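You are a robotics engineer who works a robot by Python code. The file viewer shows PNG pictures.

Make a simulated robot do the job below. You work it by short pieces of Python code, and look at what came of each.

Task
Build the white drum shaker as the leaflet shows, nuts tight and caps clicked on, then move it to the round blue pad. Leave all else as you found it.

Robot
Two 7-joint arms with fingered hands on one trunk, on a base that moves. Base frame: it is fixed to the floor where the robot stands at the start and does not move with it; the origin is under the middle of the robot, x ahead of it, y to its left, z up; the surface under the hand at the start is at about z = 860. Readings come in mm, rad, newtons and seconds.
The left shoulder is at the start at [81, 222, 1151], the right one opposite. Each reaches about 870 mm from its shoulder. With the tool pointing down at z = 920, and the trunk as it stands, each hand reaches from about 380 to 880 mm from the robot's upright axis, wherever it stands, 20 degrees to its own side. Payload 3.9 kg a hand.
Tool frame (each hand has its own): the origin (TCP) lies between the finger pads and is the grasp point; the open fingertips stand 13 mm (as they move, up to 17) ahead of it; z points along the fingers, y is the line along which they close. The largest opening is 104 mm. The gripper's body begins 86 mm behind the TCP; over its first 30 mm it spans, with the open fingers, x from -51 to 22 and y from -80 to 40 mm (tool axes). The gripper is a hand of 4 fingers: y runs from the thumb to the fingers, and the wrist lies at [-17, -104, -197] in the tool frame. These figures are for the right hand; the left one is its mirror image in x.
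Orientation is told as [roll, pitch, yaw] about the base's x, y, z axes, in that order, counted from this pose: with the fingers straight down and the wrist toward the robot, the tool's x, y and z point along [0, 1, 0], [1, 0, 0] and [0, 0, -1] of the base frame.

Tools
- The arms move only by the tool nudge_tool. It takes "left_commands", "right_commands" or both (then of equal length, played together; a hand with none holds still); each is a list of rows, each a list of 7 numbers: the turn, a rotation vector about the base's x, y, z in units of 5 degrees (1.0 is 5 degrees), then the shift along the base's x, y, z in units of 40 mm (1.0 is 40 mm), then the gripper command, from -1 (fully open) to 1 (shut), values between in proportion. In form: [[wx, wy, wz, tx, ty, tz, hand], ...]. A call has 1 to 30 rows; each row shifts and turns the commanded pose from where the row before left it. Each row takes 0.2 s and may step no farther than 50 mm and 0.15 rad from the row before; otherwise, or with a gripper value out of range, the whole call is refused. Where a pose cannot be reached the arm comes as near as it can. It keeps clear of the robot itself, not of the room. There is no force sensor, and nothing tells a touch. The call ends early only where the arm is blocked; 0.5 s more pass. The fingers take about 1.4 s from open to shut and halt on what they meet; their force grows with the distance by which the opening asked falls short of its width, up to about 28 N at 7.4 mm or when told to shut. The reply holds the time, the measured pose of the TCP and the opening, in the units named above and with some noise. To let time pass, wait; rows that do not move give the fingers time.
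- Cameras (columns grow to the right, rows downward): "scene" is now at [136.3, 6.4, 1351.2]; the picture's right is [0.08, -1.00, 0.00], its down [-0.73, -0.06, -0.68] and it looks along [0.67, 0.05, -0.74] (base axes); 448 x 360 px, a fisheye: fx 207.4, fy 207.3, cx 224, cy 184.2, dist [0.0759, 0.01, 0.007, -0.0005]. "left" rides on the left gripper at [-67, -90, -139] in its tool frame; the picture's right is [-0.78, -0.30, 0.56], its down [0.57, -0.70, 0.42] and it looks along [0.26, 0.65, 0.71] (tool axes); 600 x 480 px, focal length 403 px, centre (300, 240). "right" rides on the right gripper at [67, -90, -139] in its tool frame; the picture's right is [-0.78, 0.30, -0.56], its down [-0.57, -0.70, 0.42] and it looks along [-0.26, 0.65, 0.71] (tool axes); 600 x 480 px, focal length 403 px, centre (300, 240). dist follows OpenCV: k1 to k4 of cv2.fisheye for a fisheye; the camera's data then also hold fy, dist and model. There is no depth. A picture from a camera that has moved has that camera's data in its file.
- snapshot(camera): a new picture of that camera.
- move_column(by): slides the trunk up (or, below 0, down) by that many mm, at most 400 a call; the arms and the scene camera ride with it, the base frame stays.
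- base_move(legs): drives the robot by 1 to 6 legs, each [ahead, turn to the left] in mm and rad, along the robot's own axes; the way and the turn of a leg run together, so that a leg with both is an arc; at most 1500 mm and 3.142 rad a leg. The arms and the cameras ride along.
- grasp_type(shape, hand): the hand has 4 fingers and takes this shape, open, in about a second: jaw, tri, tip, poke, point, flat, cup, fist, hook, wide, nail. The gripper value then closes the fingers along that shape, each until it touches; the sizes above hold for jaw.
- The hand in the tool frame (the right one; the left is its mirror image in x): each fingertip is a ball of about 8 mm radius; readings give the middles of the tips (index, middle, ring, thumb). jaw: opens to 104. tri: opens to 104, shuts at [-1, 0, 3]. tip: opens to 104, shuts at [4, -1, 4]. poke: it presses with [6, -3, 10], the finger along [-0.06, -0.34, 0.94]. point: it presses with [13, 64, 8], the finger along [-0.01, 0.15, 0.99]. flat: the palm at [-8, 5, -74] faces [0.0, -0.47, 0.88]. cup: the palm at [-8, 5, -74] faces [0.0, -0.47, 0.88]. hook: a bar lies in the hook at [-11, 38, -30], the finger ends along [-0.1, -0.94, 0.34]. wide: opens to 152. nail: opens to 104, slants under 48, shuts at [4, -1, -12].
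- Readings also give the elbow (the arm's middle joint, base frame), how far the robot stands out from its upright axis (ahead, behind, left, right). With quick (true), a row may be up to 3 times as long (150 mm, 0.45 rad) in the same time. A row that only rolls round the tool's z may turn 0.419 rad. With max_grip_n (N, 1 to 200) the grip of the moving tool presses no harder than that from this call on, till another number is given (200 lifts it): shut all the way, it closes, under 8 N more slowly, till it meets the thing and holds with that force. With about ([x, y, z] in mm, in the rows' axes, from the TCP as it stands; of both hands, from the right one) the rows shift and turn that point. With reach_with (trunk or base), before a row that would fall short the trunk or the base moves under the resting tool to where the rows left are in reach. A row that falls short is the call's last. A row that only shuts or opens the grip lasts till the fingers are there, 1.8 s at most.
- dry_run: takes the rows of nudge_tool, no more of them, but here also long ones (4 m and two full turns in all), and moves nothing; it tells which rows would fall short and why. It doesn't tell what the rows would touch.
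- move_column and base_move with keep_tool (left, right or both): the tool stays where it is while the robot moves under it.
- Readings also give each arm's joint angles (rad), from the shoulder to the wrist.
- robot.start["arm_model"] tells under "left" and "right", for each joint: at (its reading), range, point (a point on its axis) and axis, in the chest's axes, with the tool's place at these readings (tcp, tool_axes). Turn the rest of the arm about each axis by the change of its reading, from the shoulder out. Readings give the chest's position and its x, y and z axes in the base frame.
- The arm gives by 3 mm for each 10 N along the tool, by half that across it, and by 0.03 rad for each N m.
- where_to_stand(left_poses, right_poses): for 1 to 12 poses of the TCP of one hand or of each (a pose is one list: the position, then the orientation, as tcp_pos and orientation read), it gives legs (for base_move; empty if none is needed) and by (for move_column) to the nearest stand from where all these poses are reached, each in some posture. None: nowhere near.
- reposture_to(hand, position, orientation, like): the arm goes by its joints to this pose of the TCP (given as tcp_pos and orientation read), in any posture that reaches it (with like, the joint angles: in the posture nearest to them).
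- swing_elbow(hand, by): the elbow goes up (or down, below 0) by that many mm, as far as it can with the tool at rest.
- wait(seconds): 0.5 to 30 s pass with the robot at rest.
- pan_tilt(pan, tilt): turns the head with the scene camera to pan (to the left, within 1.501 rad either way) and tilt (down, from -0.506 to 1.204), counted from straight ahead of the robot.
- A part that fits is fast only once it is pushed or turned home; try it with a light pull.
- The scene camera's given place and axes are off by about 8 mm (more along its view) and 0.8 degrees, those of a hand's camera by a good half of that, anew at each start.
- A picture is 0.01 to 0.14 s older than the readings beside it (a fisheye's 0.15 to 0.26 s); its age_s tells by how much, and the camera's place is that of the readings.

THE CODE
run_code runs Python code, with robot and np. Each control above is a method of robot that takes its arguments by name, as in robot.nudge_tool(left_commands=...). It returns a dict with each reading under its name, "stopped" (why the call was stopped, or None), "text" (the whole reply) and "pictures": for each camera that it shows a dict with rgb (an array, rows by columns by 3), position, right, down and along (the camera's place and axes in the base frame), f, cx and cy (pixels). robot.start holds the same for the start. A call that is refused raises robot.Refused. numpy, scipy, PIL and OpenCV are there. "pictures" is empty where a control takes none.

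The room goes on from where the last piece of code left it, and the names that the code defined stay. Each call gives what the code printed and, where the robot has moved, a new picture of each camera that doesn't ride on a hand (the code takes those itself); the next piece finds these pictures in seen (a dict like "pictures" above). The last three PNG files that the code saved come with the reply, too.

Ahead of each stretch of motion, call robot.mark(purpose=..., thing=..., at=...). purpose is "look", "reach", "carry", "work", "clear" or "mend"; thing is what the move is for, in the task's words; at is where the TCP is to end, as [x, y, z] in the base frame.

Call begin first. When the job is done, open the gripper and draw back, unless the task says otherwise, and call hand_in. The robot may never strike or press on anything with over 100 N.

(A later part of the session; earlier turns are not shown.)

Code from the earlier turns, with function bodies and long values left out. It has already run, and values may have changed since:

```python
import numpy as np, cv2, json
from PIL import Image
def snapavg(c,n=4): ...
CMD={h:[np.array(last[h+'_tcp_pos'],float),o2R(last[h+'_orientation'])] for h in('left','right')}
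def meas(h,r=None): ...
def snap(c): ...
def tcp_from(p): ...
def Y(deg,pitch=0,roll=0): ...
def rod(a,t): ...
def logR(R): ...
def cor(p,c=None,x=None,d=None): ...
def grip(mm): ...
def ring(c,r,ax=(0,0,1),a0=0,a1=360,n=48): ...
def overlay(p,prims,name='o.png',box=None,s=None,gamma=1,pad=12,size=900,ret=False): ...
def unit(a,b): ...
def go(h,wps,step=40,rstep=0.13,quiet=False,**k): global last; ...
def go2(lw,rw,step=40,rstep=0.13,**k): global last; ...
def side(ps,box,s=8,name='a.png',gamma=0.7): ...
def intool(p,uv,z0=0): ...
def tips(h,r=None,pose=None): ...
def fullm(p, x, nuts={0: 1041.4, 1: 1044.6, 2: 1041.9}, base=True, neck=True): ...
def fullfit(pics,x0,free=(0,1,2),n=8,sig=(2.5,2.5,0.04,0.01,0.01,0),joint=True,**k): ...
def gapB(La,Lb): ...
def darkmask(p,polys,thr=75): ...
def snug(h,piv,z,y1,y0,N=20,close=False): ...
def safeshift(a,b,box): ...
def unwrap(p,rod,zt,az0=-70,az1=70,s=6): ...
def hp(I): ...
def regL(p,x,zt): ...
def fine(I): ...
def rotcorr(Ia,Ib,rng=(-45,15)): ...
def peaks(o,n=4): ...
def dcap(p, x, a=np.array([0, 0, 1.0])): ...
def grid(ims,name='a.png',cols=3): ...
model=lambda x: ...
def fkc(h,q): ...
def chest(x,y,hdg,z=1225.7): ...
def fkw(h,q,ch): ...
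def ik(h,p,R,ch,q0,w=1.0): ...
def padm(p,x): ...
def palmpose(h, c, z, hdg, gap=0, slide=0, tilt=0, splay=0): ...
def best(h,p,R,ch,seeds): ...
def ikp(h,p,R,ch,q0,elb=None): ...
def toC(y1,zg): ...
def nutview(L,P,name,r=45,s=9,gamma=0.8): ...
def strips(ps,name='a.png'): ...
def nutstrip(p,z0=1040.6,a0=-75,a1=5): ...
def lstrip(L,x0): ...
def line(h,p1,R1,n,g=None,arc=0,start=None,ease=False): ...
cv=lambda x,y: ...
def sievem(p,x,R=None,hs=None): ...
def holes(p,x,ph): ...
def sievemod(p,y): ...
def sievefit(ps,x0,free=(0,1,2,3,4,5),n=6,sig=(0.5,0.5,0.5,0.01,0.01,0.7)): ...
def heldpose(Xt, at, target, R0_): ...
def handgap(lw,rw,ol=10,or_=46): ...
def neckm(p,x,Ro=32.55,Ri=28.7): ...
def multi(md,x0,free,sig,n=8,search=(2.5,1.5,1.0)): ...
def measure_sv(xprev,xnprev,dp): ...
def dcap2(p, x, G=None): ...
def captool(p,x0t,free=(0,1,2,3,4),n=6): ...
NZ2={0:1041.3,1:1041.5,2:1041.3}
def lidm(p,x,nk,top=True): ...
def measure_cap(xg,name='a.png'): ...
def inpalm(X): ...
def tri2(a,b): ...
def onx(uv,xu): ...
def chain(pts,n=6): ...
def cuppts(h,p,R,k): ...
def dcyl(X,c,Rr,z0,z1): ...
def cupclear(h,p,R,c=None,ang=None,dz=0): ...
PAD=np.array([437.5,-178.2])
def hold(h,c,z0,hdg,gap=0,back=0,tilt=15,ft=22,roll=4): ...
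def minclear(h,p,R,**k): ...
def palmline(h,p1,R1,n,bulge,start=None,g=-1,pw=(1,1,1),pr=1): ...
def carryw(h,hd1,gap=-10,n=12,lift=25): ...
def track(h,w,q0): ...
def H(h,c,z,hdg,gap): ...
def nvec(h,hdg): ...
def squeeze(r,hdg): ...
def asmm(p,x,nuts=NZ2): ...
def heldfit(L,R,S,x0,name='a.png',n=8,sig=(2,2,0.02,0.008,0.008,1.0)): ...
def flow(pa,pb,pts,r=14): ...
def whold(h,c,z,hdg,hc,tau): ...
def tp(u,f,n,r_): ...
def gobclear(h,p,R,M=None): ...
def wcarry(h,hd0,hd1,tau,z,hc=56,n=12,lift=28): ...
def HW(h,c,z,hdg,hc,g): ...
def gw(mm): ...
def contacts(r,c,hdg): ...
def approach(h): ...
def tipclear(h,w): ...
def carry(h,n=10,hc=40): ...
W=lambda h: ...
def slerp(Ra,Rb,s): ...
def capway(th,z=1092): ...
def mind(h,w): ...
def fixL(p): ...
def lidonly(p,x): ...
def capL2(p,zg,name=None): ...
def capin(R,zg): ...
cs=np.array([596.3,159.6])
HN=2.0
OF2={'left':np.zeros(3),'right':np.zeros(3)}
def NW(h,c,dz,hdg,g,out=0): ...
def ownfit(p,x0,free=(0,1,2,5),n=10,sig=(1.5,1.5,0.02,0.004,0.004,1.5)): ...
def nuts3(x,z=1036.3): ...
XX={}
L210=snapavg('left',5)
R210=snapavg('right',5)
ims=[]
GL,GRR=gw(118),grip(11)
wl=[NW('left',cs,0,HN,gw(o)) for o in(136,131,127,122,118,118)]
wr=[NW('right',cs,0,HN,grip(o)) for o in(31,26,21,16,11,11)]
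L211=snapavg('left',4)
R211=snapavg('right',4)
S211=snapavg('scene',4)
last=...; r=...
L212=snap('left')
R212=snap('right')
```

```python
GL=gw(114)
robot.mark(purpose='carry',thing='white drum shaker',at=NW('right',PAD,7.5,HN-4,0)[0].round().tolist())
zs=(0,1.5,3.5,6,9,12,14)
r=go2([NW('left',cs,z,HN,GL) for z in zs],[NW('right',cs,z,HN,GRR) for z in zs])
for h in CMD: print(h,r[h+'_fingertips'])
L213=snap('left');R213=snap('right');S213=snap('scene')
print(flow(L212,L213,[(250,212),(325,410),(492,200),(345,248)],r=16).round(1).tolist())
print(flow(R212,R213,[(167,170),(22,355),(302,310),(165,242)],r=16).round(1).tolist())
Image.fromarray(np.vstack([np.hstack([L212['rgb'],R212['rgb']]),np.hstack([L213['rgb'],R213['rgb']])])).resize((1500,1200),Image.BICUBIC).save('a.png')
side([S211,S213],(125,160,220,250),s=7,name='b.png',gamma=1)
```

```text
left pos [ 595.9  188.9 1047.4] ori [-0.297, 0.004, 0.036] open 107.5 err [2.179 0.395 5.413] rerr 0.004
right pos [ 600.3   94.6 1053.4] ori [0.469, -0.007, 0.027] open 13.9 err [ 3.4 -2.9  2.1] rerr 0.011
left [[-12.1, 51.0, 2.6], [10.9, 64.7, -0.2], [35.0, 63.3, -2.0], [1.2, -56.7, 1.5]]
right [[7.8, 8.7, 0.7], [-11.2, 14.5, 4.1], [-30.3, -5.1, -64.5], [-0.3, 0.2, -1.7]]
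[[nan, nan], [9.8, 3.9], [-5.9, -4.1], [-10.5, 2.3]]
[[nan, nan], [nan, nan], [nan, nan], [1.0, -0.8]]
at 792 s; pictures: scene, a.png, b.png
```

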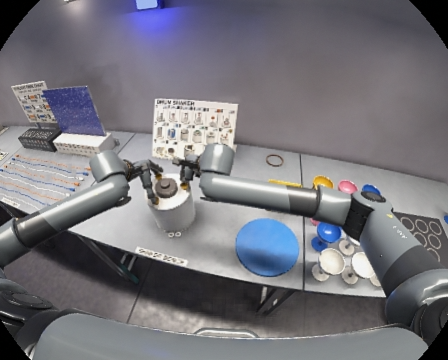

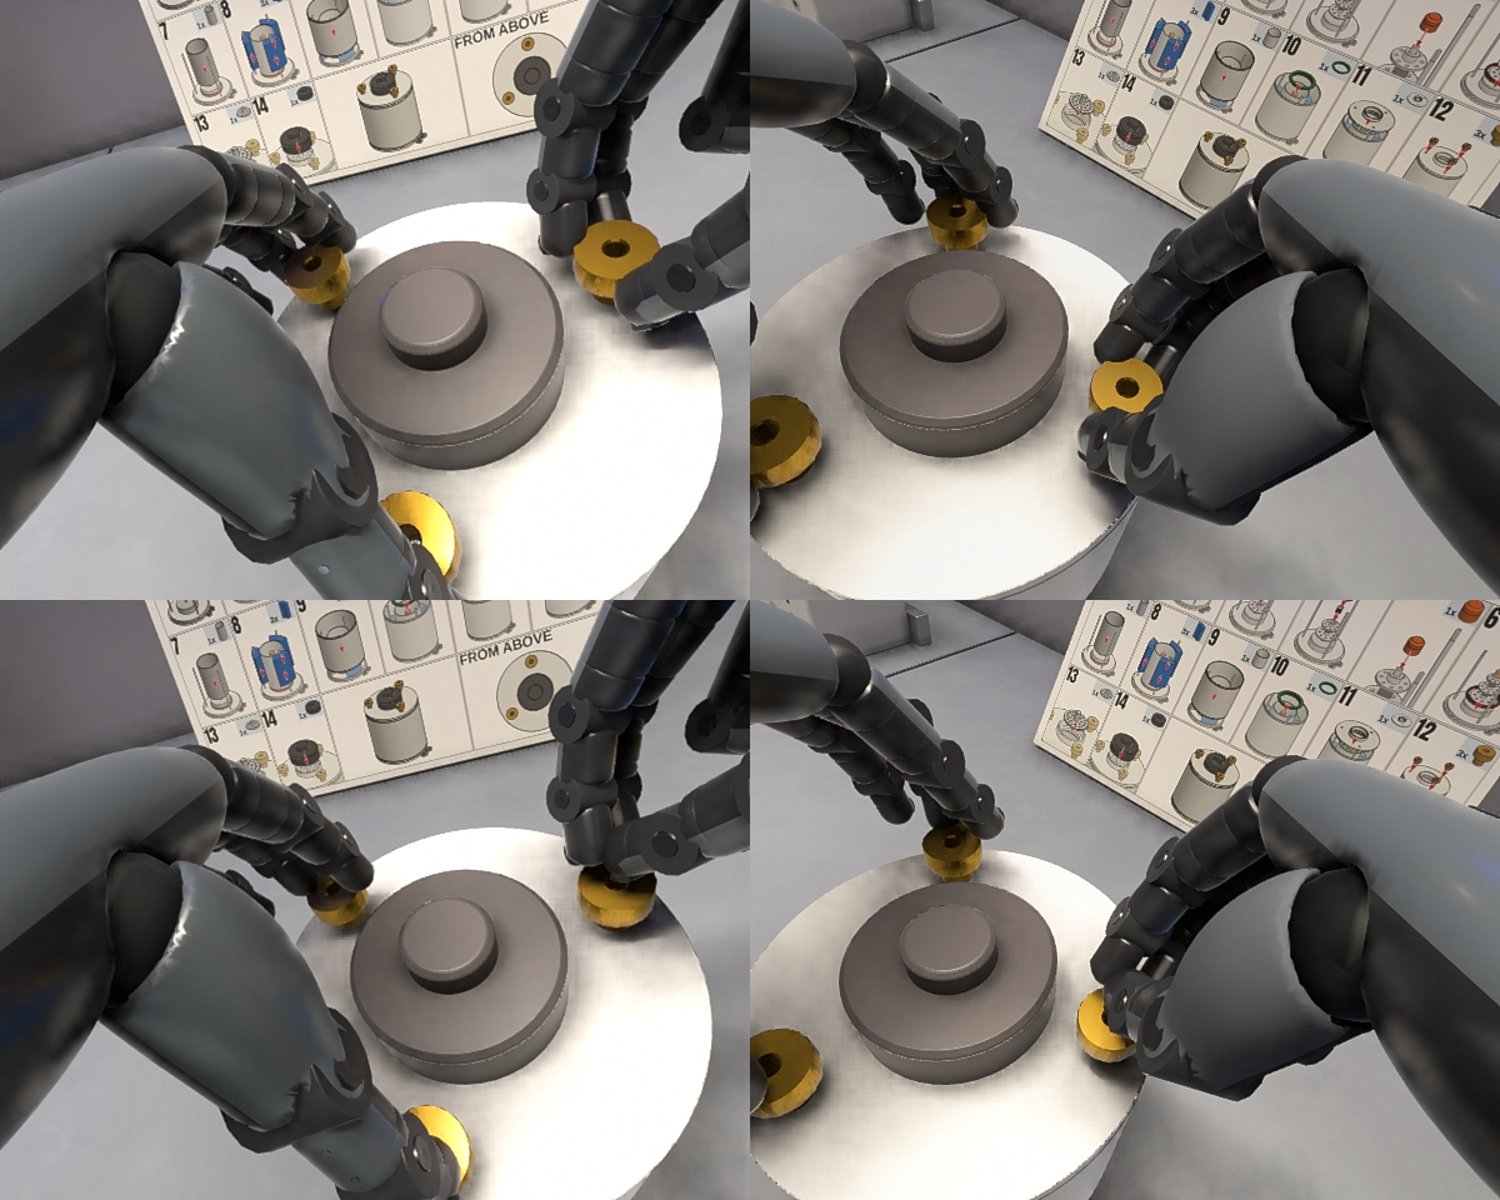

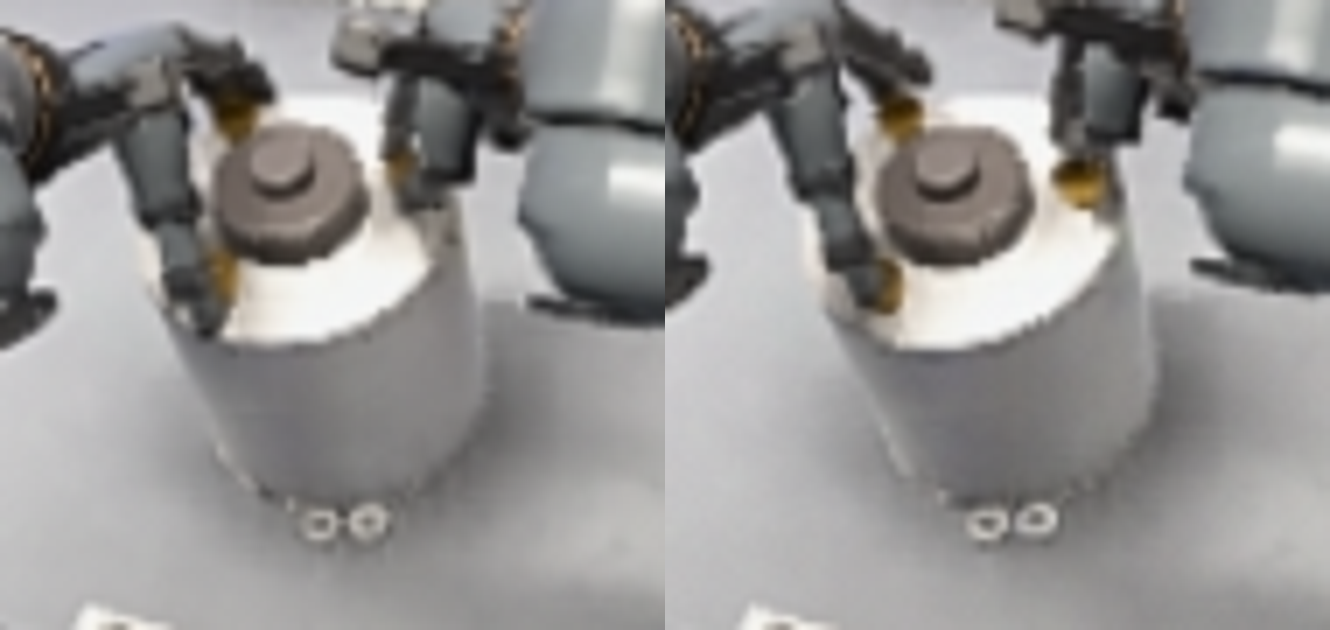

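```python
DL=10.
def dirv(a):a=np.radians(a);return np.array([np.cos(a),np.sin(a)])
def DW(T,psi,tau,z0=862.5,g=1,dz=0,zt=1032.0):
    # hand pose on the leading nut; T: trailing bottom edge, psi: heading, tau: tilt
    f=np.r_[dirv(psi),0];D=rod(np.cross(f,[0,0,1.]),np.radians(tau));R=D@Y(psi+90+DL)
    n=np.r_[T,z0]+D@(f*141.7+[0,0,zt-862.5]);return (n-R@np.array([-0.7,1.2,0])+[0,0,dz]+OF3,R,g)
OF3=np.zeros(3)
def tpath(c0,psi0,ds=1.,Larc=90):
    def run(p1):
        T=c0-79.7*dirv(psi0);o=[(T,psi0)];s=0
        while True:
            s+=ds;u=min(1,s/Larc);psi=psi0+(p1-psi0)*(3*u*u-2*u**3);T=T+ds*dirv(psi);o.append((T,psi))
            if (PAD-79.7*dirv(p1)-T)@dirv(p1)<=0:return o
    from scipy.optimize import brentq
    e=lambda p1:np.cross(np.r_[dirv(p1),0],np.r_[PAD-run(p1)[-1][0],0])[2]
    return run(brentq(e,-130,-100))
TP=tpath(cs,-88.);print(len(TP),TP[-1])
w=[DW(TP[0][0],-88,0,dz=20),DW(TP[0][0],-88,0)]+[DW(*TP[i],6) for i in(18,60,120,200,280)]+[DW(*TP[-1],3,870),DW(*TP[-1],0,870),DW(*TP[-1],0,870,dz=50)]
wlc=[(CMD['left'][0]+[0,110,50],CMD['left'][1],gw(140))]
for up in(0,80,150):
    ww=[(a[0]-[0,0,up],a[1],a[2]) for a in w]
    print(up,go2([(wlc[0][0],wlc[0][1],GL)],[(CMD['right'][0],CMD['right'][1],1)]*2+ww,step=70,rstep=0.25,dry=True).split('\n')[0][:250])
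    print(track('right',ww,last['right_joint angles'])[[1,5,7,9]].round(2))
print([a[0].round() for a in w])
```

```text
370 (array([ 468.416, -105.139]), -112.93582132504964)
0 every row is in reach
[[ 1.29  0.29 -1.41  1.49  0.68 -1.16  1.28]
 [ 1.13  0.72 -1.39  2.14  0.59 -1.67  1.7 ]
 [ 0.37  1.19 -0.84  2.51  0.38 -1.49  1.34]
 [ 0.08  0.57 -0.42  2.51  0.15 -1.79  0.77]]
80 every row is in reach
[[ 1.19  0.21 -1.51  1.34  0.57 -1.03  1.32]
 [ 1.02  0.65 -1.51  2.01  0.42 -1.55  1.73]
 [ 0.82  1.32 -1.54  2.38  0.23 -1.22  1.72]
 [ 0.85  1.47 -1.48  2.5   0.3  -1.16  1.71]]
150 every row is in reach
[[ 1.1   0.11 -1.58  1.13  0.49 -0.89  1.35]
 [ 0.92  0.58 -1.58  1.84  0.3  -1.44  1.75]
 [ 0.75  1.2  -1.62  2.19  0.08 -1.14  1.79]
 [ 0.78  1.34 -1.58  2.32  0.12 -1.1   1.79]]
[array([ 597.,   98., 1052.]), array([ 597.,   98., 1032.]), array([ 591.,   99., 1046.]), array([ 552.,   63., 1046.]), array([ 516.,   12., 1046.]), array([ 485.,  -62., 1046.]), array([ 454., -136., 1046.]), array([ 416., -226., 1047.]), array([ 412., -235., 1040.]), array([ 412., -235., 1090.])]
at 792 s; pictures: scene
```

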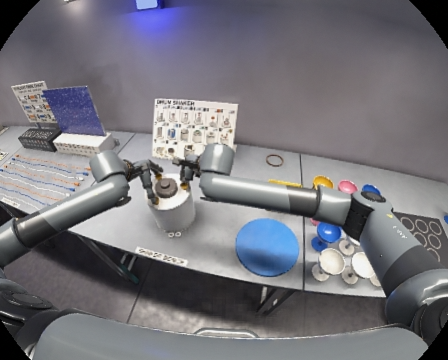

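```python
pl,Ql=CMD['left'];pr,Qr=CMD['right'];ph,Qh,_=DW(TP[0][0],-88,0,dz=21)
wl=[(pl+[0,1,7],Ql,gw(128)),(pl+[0,8,20],Ql,gw(128)),(pl+[-3,35,32],Ql,gw(128)),(pl+[-8,70,36],Ql,gw(128)),(pl+[-12,100,36],Ql,gw(128))]
wr=[(pr+[0,-1,5],Qr,grip(38)),(pr+[0,-2,9],Qr,grip(38))]+[(pr+(ph-pr)*s+[0,-2*(1-s),9*(1-s)],slerp(Qr,Qh,s),grip(38)) for s in(.15,.38,.62,.85,1)]
print(handgap(wl,wr,128,38));t=go2(wl,wr,dry=True).split('\n')[0];print(t)
if t.startswith('every'):
    robot.mark(purpose='mend',thing='white drum shaker',at=ph.round().tolist())
    r=go2(wl,wr)
    r=robot.move_column(by=140,keep_tool='both');last=r;print(r['text'])
    L214=snapavg('left',4);R214=snapavg('right',4)
    Image.fromarray(np.hstack([L214['rgb'],R214['rgb']])).resize((1800,720),Image.BICUBIC).save('a.png')
```

```text
[18, 25, 44, 67, 84, 73, 67]
every row is in reach
left pos [ 580.5  288.5 1076.9] ori [-0.296, 0.0, 0.033] open 128.5 err [-1.221 -0.005 -1.087] rerr 0.002
right pos [ 596.7   98.1 1054.3] ori [-0.001, -0.002, 0.209] open 36.0 err [-0.444  0.027  1.3  ] rerr 0.002
time_s: 796.6
left_tcp_pos: [581.9, 288.6, 1077.2]
left_orientation: [-0.296, 0.003, 0.034]
left_opening: 128.5
left_shape: wide
left_fingertips: [[-13.6, 70.8, -3.5], [10.7, 71.6, -2.9], [36.4, 72.3, -6.8], [-1.5, -72.6, -4.5]]
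left_joint angles: [0.033, 1.328, -0.578, 1.92, 0.691, -0.539, 1.11]
left_elbow: [173.1, 493.9, 1381.6]
right_tcp_pos: [596.8, 98.3, 1054.1]
right_orientation: [0.001, -0.002, 0.211]
right_opening: 36.0
right_shape: tri
right_fingertips: [[8.8, 25.9, 5.2], [-11.1, 26.9, 3.9], [-30.1, -7.3, -54.3], [0.5, -26.5, 2.4]]
right_joint angles: [1.168, 0.168, -1.588, 1.237, 0.543, -0.932, 1.372]
right_elbow: [316.3, -224.8, 1352.2]
trunk travel left (down, up): [-919.0, 21.0]
robot x, y, heading: [3.6, 16.1, -0.152]
stands out: [645.0, 244.0, 572.0, 287.0]
chest position: [-0.3, 14.7, 1465.4]
chest axes: [[0.9889, -0.1488, -0.0001], [0.1488, 0.9889, -0.0001], [0.0001, 0.0001, 1.0]]
head pan, tilt: [0.077, 0.829]
at 797 s; pictures: scene, a.png
```

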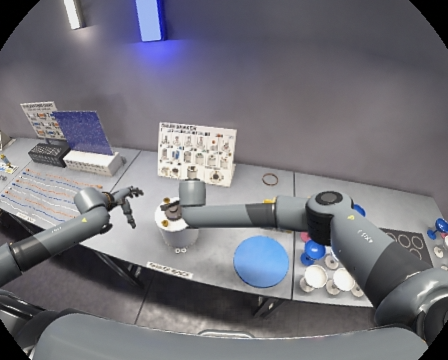

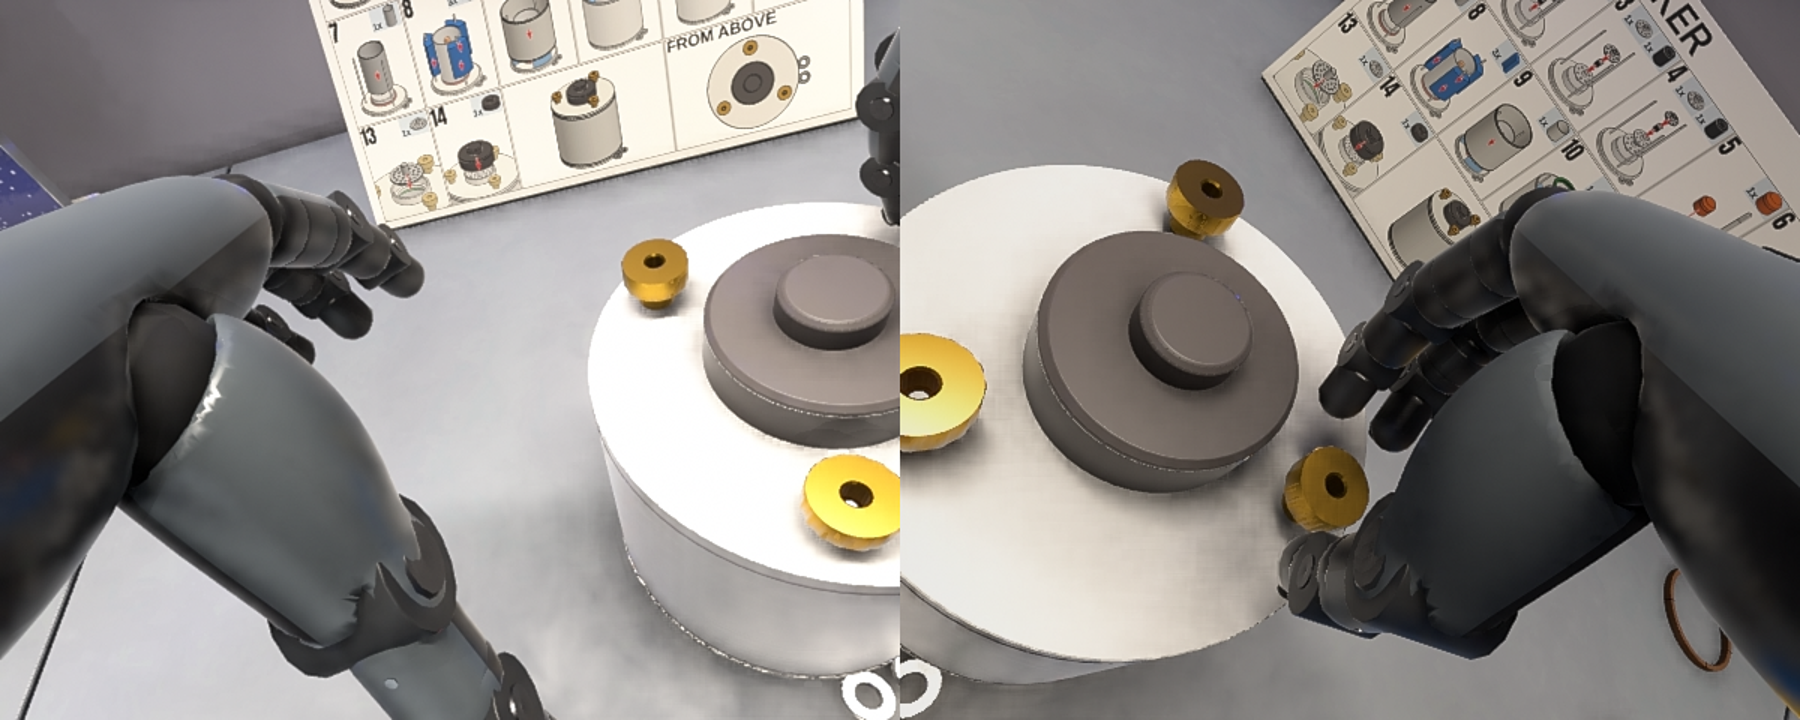

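```python
p=R214;p['dp']=np.zeros(6)
md=lambda x:fullm(p,x,nuts=NZ2,neck=False,base=False)[3:]+[(p,*ring(np.array([x[0],x[1],862.5+x[5]])+unit(x[3],x[4])*157.5,79.5,unit(x[3],x[4]),n=60))]
x=multi(md,XX['rightn']+[0,1,0,0,0,0],(0,1,2,5),[1.5,1.5,.02,0,0,1],n=14,search=(6,3,1.5,1.0));t,Q=tcp_from(p);x14=x
print(x.round(2),np.degrees(x[2]),'tcp',t,'nut at lid level in tool',((nuts3(x,1020)[0]-t)@Q).round(1))
overlay(p,md(x),'a.png',box=(0,80,360,470),s=3)
```

```text
[(7149, [597.969, 157.419, -1.541, 0.0, 0.0, 0.843]), (7148, [597.974, 157.416, -1.541, 0.0, 0.0, 0.839]), (7148, [597.98, 157.414, -1.541, 0.0, 0.0, 0.831])]
[597.97 157.42  -1.54   0.     0.     0.84] -88.30298961844832 tcp [ 597.142   96.821 1053.824] nut at lid level in tool [-1.8  2.3 33. ]
a.png (0, 80, 360, 470) 3
at 797 s; pictures: a.png
```

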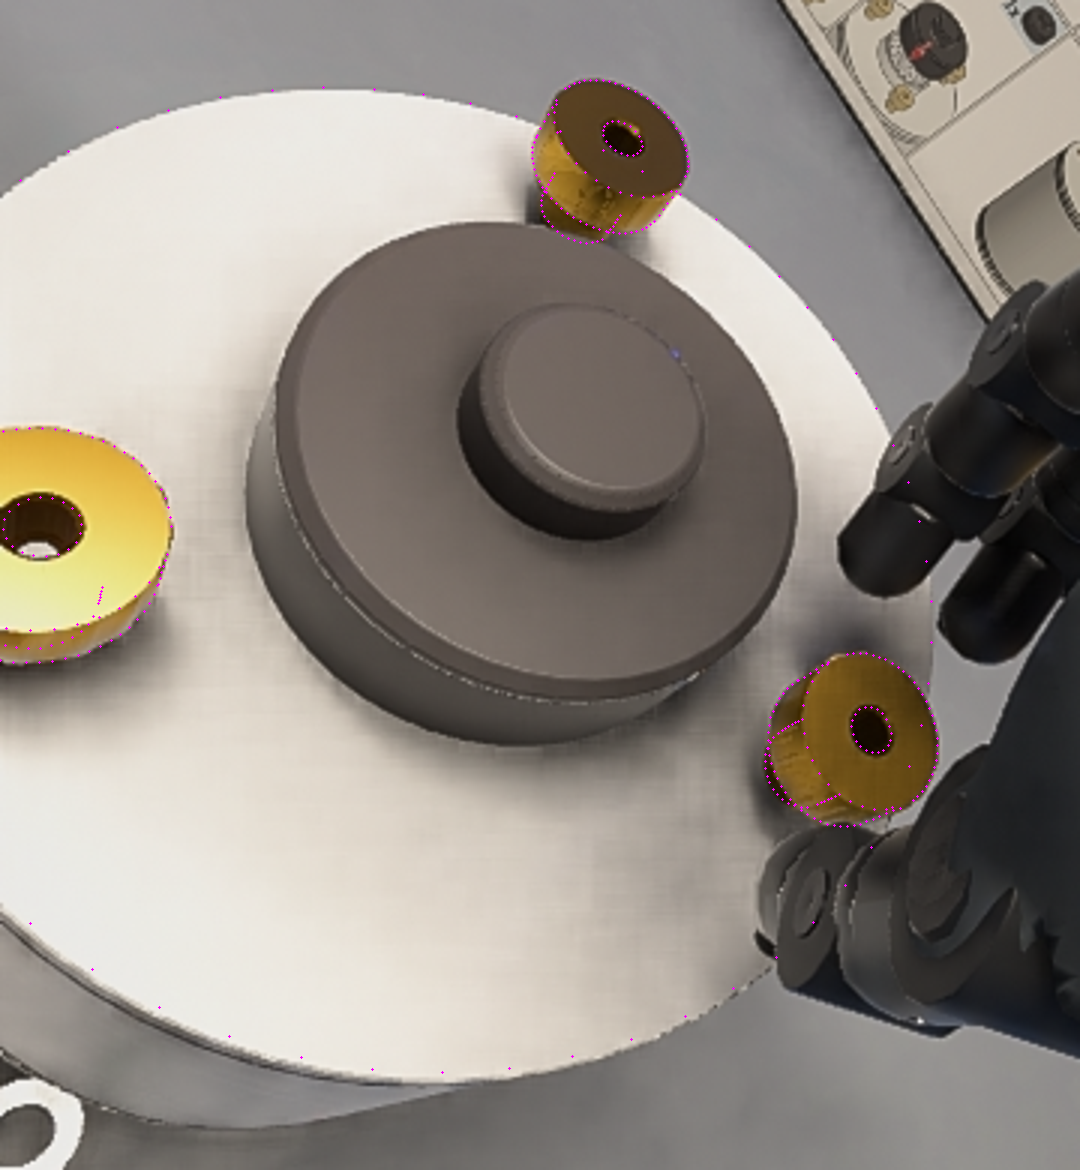

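```python
ph,Qh=CMD['right'];pn=ph+Qh@np.array([-1.2,1.1,21.3])
OF3=np.zeros(3);OF3=pn-DW(TP[0][0],-88,0)[0];print(OF3)
robot.mark(purpose='reach',thing='nut of the white drum shaker',at=pn.round().tolist())
r=go('right',[(pn+[0,0,12],Qh,grip(36)),(pn+[0,0,5],Qh,grip(33)),(pn+[0,0,1.5],Qh,grip(33)),(pn,Qh,grip(33)),(pn,Qh,1)],max_grip_n=200)
print(r['right_fingertips'],tips('right').round(1))
R215=snap('right');L215=snap('left');S215=snap('scene')
p=R215;p['dp']=np.zeros(6);x15=multi(md,x14,(0,1,2,5),[1,1,.01,0,0,1],n=8,search=(4,2,1.2));t,Q=tcp_from(p);n_=(nuts3(x15,1020)[0]-t)@Q
print(x15.round(2),t-pn,'nut foot in tool',n_.round(1),'tips from it',(np.array(r['right_fingertips'])-n_).round(1).tolist())
Image.fromarray(np.hstack([L215['rgb'],R215['rgb']])).resize((1800,720),Image.BICUBIC).save('a.png')
```

```text
[ 1.325 -0.945 -0.3  ]
right pos [ 595.    98.9 1029.9] ori [0.01, 0.023, 0.216] open 14.1 err [-3.47   1.772 -1.8  ] rerr 0.026
[[8.5, 14.4, 2.3], [-10.7, 12.4, 2.0], [-29.5, -6.5, -57.7], [3.0, -10.9, 0.2]] [[ 607.2  110.3 1027.4]
 [ 609.4   91.1 1027.5]
 [ 596.4   68.4 1087.4]
 [ 583.7   99.5 1030. ]]
[(5895, [597.965, 158.861, -1.524, 0.0, 0.0, 1.156]), (5891, [598.088, 158.969, -1.523, 0.0, 0.0, 1.076]), (5891, [598.088, 158.971, -1.523, 0.0, 0.0, 1.074])]
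[597.96 158.86  -1.52   0.     0.     1.16] [-4.39   0.041 -1.198] nut foot in tool [-1.8  6.8  9.1] tips from it [[10.3, 7.6, -6.8], [-8.9, 5.6, -7.1], [-27.7, -13.3, -66.8], [4.8, -17.7, -8.9]]
at 800 s; pictures: scene, a.png
```

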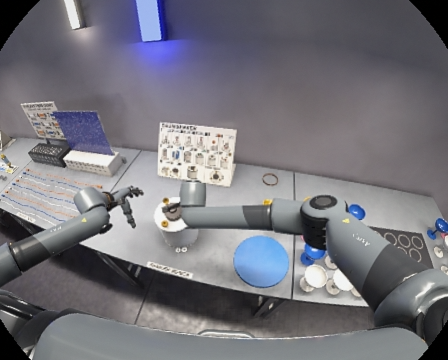

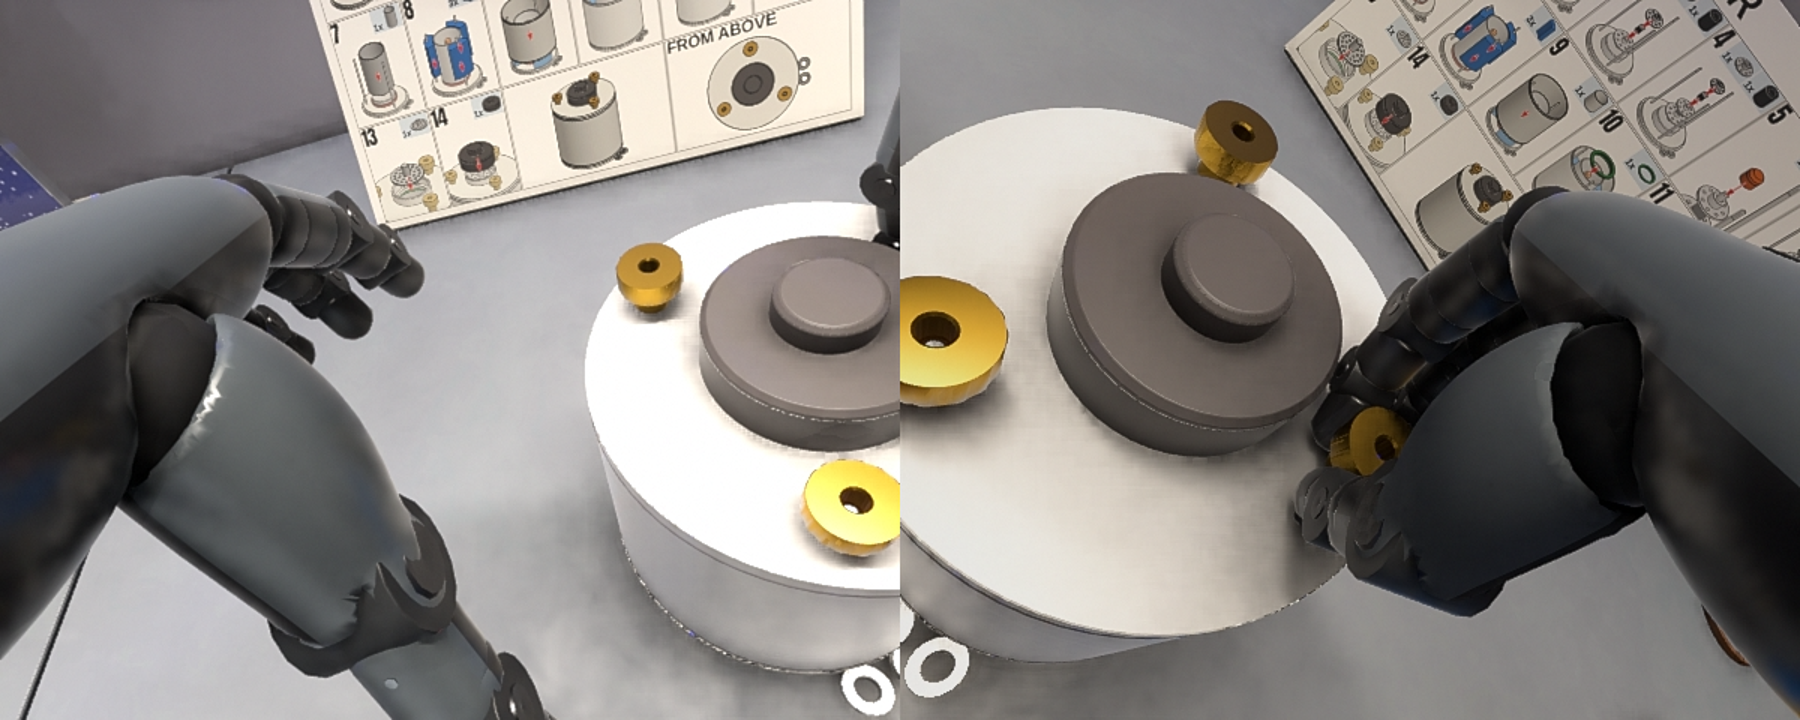

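```python
OF3=OF3+[-2.5,0.7,-0.5]
T0=cs-79.7*dirv(-88)
def lifted(tau,dz,T=None,psi=-88):
    # straight above the start: the trailing edge follows
    t=np.radians(tau);L=141.7*np.cos(t)-169.5*np.sin(t)
    return DW(T0+(141.7-L)*dirv(psi)*0.5,psi,tau,dz=dz)
robot.mark(purpose='carry',thing='white drum shaker',at=DW(*TP[-1],0,870)[0].round().tolist())
w=[lifted(0,1),lifted(0,3),lifted(0.4,4),lifted(1.2,4),lifted(2.1,4),lifted(3,4)]
print([(a[0]-pn).round(1).tolist() for a in w])
r=go('right',w);print(r['right_fingertips'])
R216=snap('right');L216=snap('left');S216=snap('scene')
Image.fromarray(np.vstack([np.hstack([L215['rgb'],R215['rgb']]),np.hstack([L216['rgb'],R216['rgb']])])).resize((1500,1200),Image.BICUBIC).save('a.png')
```

```text
[[-2.5, 0.7, 0.5], [-2.5, 0.7, 2.5], [-2.5, 1.3, 4.5], [-2.6, 2.5, 6.4], [-2.6, 3.9, 8.6], [-2.7, 5.2, 10.7]]
right pos [ 593.5  104.1 1039.7] ori [-0.025, 0.044, 0.221] open 5.1 err [-2.312  1.743 -2.659] rerr 0.045
[[8.8, 20.7, 4.0], [-10.4, 14.7, 3.9], [-30.1, -7.0, -54.4], [0.0, -11.2, 4.9]]
at 802 s; pictures: scene, a.png
```

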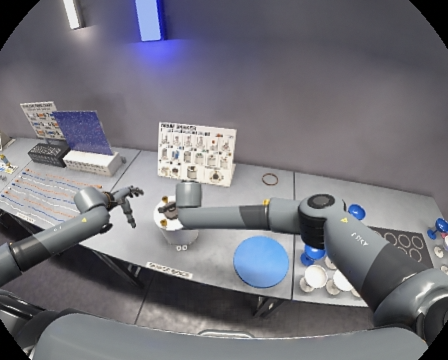

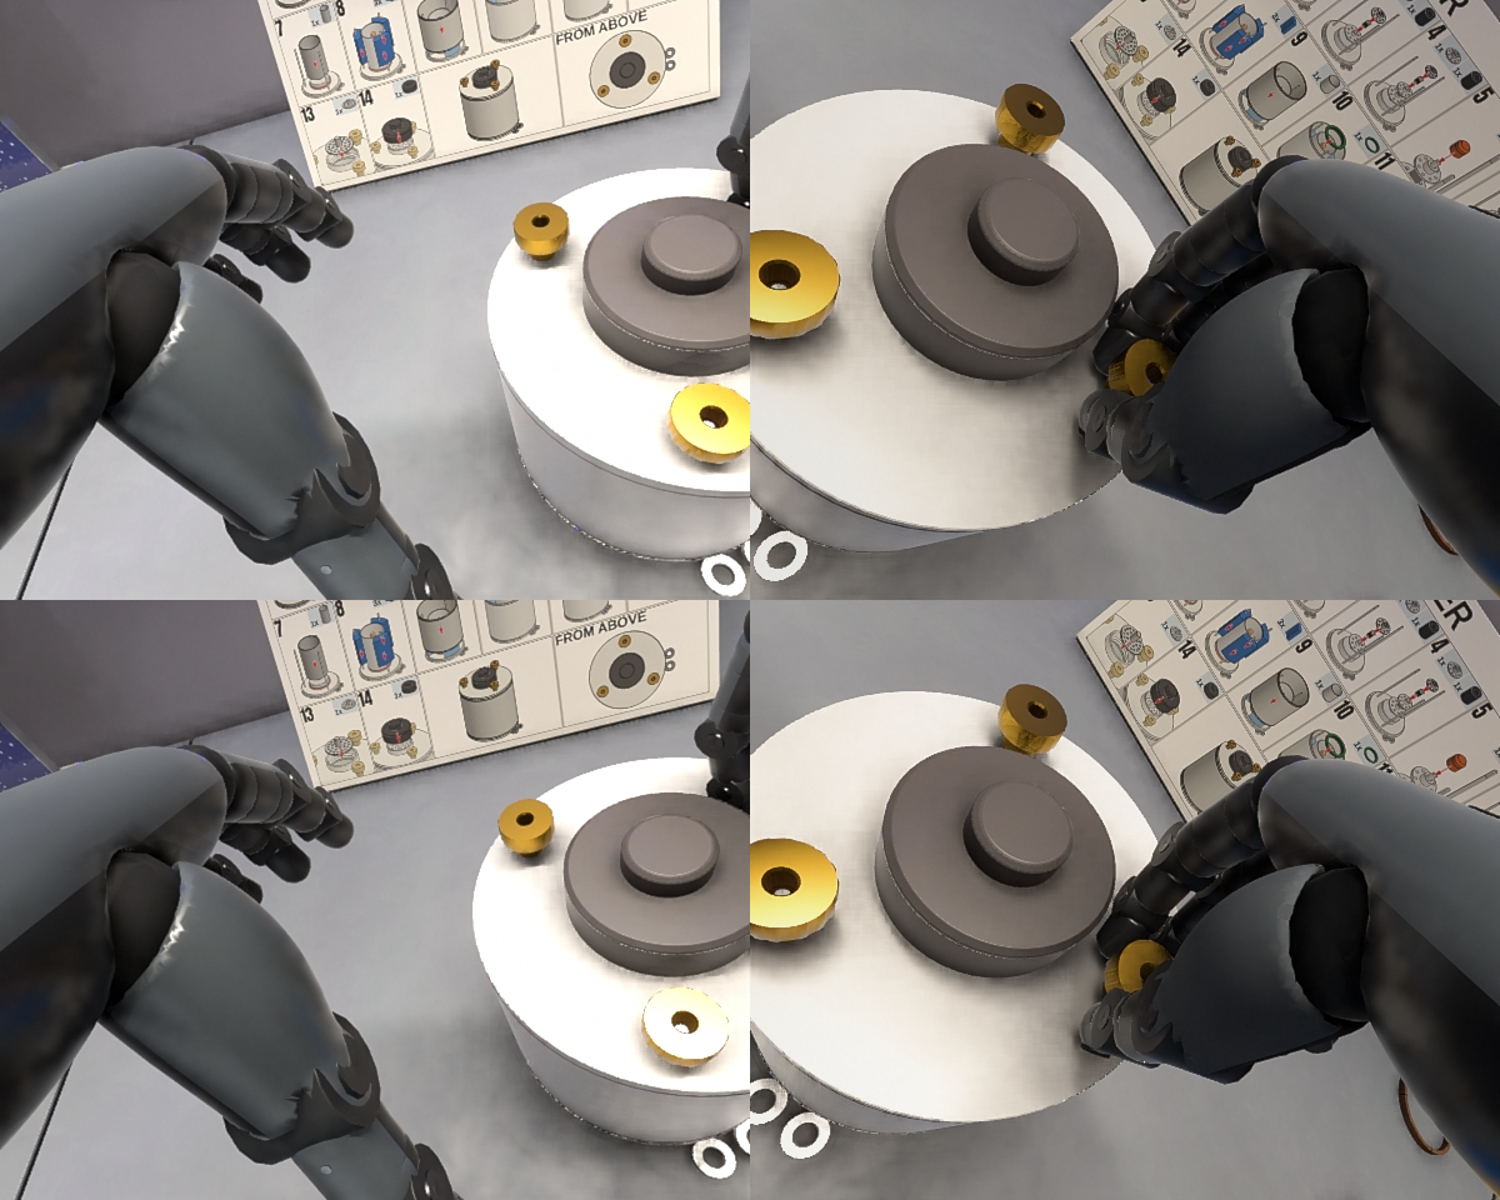

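```python
def mdT(p): return lambda x:fullm(p,x,nuts=NZ2,neck=False,base=False)[3:]+[(p,*ring(np.array([x[0],x[1],862.5+x[5]])+unit(x[3],x[4])*157.5,79.5,unit(x[3],x[4]),n=90))]
def follow(pa,xa,pb):
    # the shaker as it would stand had it kept its place in the hand
    ta,Qa=tcp_from(pa);tb,Qb=tcp_from(pb);D=Qb@Qa.T;a=D@unit(xa[3],xa[4]);o=tb+D@(np.array([xa[0],xa[1],862.5+xa[5]])-ta);e=D@np.r_[np.cos(xa[2]),np.sin(xa[2]),0]
    return np.array([o[0],o[1],np.arctan2(e[1],e[0]),a[0]/a[2],a[1]/a[2],o[2]-862.5])
def report(p,x,r):
    t,Q=tcp_from(p);n_=(nuts3(x,1020)[0]-t)@Q;tl=np.hypot(x[3],x[4])
    print('foot',x[:2].round(1),'dz %.1f'%x[5],'ang %.1f'%np.degrees(x[2]),'tilt %.1f toward %.0f'%(np.degrees(np.arctan(tl)),np.degrees(np.arctan2(x[4],x[3]))),'low edge %.1f high edge %.1f'%(x[5]-79.7*np.sin(np.arctan(tl)),x[5]+79.7*np.sin(np.arctan(tl))))
    print(' nut foot in tool',n_.round(1),'axis in tool',(Q.T@unit(x[3],x[4])).round(3),'tips from it',(np.array(r['right_fingertips'])[[0,1,3]]-n_).round(1).tolist())
    print(' give',(t-CMD['right'][0]).round(1),(meas('right',r)[0]-CMD['right'][0]).round(1),'rot',(logR(Q@CMD['right'][1].T)*100).round(1))
R216['dp']=np.zeros(6)
x16=multi(mdT(R216),follow(R215,x15,R216),range(6),[1.5,1.5,.01,.01,.01,1],n=12,search=(5,2.5,1.2));report(R216,x16,r)
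x15b=multi(mdT(R215),x15,range(6),[1,1,.01,.006,.006,1],n=6,search=(4,2,1.2));t,Q=tcp_from(R215);print('before',(Q.T@(nuts3(x15b,1020)[0]-t)).round(1),x15b.round(3))
overlay(R216,mdT(R216)(x16),'a.png',box=(0,60,400,470),s=3,gamma=0.7)
side([R215,R216],(250,200,390,390),s=6,name='b.png',gamma=0.5)
```

```text
[(6681, [608.069, 156.705, -1.526, -0.058, 0.055, 7.833]), (6676, [608.057, 156.666, -1.526, -0.058, 0.056, 7.847]), (6674, [608.061, 156.725, -1.525, -0.058, 0.055, 7.829])]
foot [608.1 156.7] dz 7.8 ang -87.4 tilt 4.6 toward 136 low edge 1.5 high edge 14.2
 nut foot in tool [-2.   8.1 10.7] axis in tool [ 0.045 -0.086 -0.995] tips from it [[10.8, 12.6, -6.7], [-8.4, 6.6, -6.8], [2.0, -19.3, -5.8]]
 give [-2.2  1.6 -0.5] [-2.3  1.7 -2.7] rot [2.2 3.8 1.3]
[(6216, [597.87, 158.489, -1.524, 0.001, 0.003, 1.121]), (6215, [597.882, 158.471, -1.524, 0.001, 0.003, 1.121]), (6211, [597.854, 158.455, -1.524, 0.001, 0.003, 1.146])]
before [-1.8  7.   9. ] [597.87  158.489  -1.524   0.001   0.003   1.121]
a.png (0, 60, 400, 470) 3
at 802 s; pictures: a.png, b.png
```

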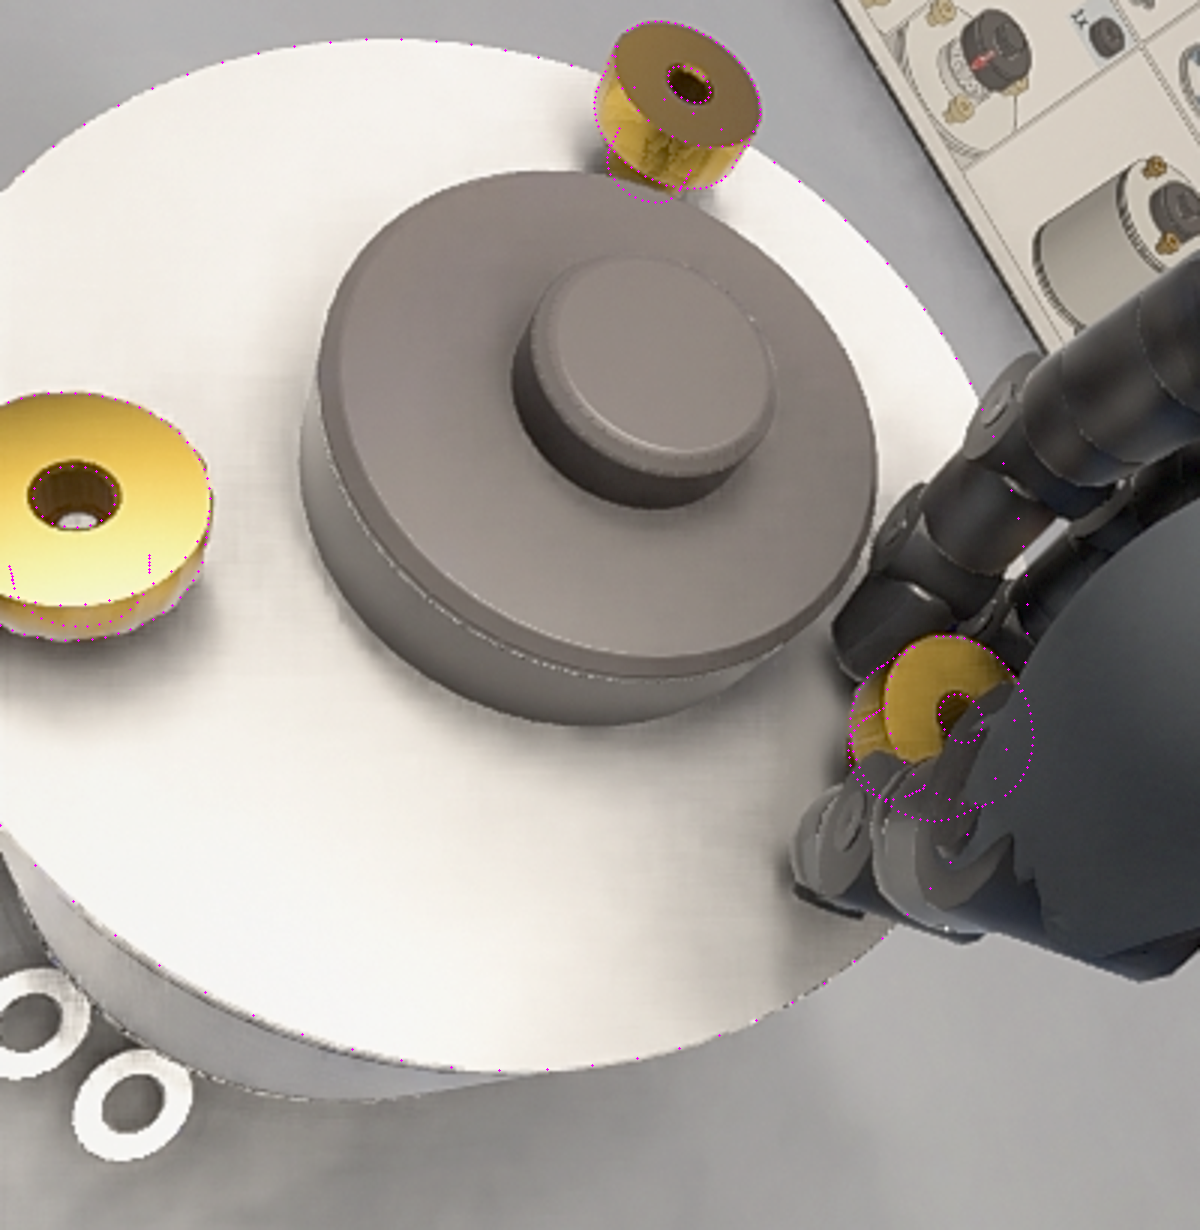

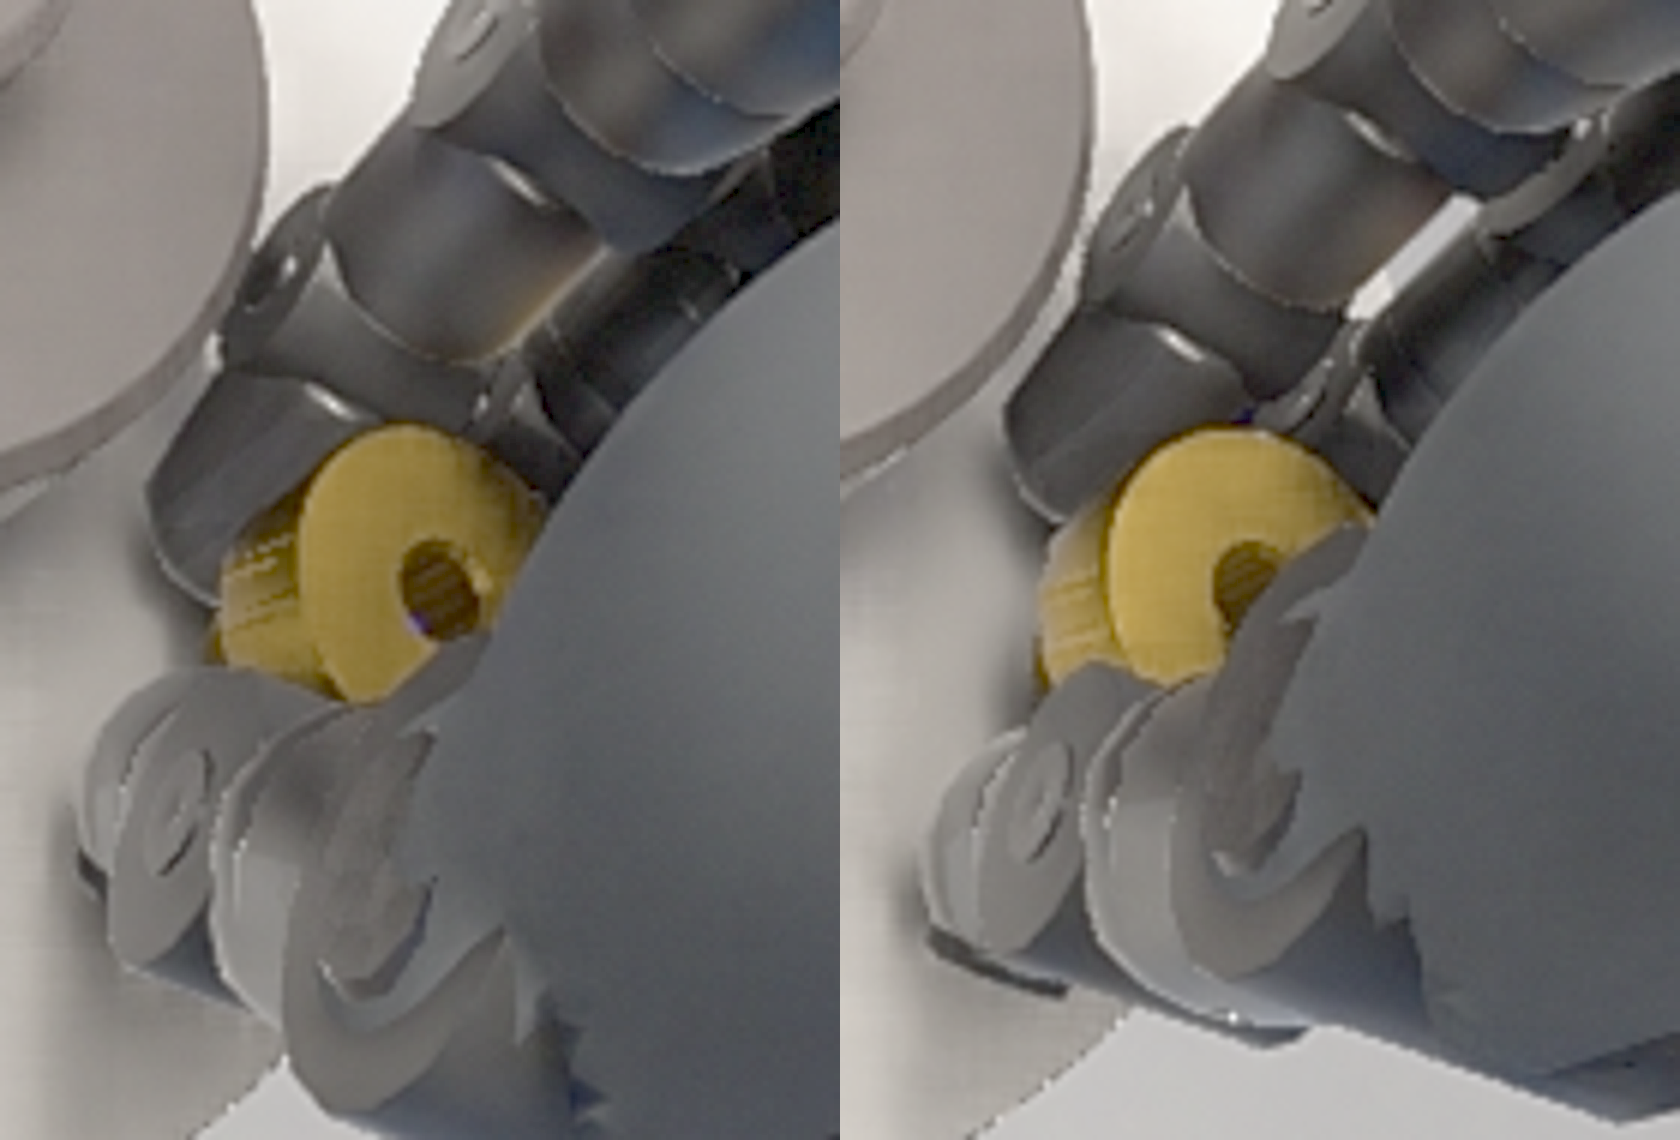

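```python
def DK(s,tau,kap,z0=862.5,dz=4,g=1):
    T,psi=TP[int(round(s))];p,R,_=DW(T,psi,tau,z0,dz=dz);D=rod(-np.r_[dirv(psi),0],kap);n=np.array([-1.5,7,0.])
    return (p+R@n-D@R@n,D@R,g)
w=[DK(s,t_,k) for s,t_,k in((8,4,.01),(12,5,.02),(16,6,.03),(21,6.8,.04),(27,7,.045),(33,7,.045),(39,7,.045),(45,7,.045),(50,7,.045))]
print([(a[0]-CMD['right'][0]).round(1).tolist() for a in w])
r=go('right',w);print(r['right_fingertips'])
R217=snap('right');L217=snap('left');S217=snap('scene');R217['dp']=np.zeros(6)
x17=multi(mdT(R217),follow(R216,x16,R217),range(6),[4,4,.02,.025,.025,2],n=24,search=(9,5,2.5,1.2));report(R217,x17,r)
grid([overlay(R217,mdT(R217)(x17),ret=True,box=(0,60,400,470),s=2,gamma=0.7),np.array(Image.fromarray(L217['rgb']).resize((900,720)))],'a.png',cols=2)
```

```text
[[-1.3, -0.4, 2.4], [-2.7, -1.3, 4.6], [-4.6, -2.1, 6.9], [-7.5, -4.4, 8.7], [-11.8, -9.6, 9.1], [-16.9, -15.1, 9.1], [-22.6, -20.4, 9.1], [-28.7, -25.5, 9.1], [-33.9, -29.5, 9.1]]
right pos [ 562.5   72.7 1055.7] ori [-0.098, 0.109, -0.052] open 11.8 err [ 0.584 -0.191  4.231] rerr 0.047
[[9.5, 22.7, 1.2], [-11.1, 12.0, 0.8], [-29.7, -4.8, -64.6], [5.2, 10.5, -3.6]]
[(3187, [579.306, 95.305, -1.809, 0.053, 0.179, 20.934]), (2763, [586.612, 96.365, -1.806, 0.023, 0.178, 15.781]), (2704, [583.335, 101.699, -1.835, 0.097, 0.196, 13.485])]
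foot [579.3  95.3] dz 20.9 ang -103.6 tilt 10.6 toward 74 low edge 6.3 high edge 35.6
 nut foot in tool [-7.5  9.5  6.5] axis in tool [ 0.077 -0.065 -0.995] tips from it [[17.0, 13.2, -5.3], [-3.6, 2.5, -5.7], [12.7, 1.0, -10.1]]
 give [ 2.8 -0.6  4.9] [ 0.6 -0.2  4.2] rot [ 1.3  4.4 -0.4]
at 807 s; pictures: scene, a.png
```

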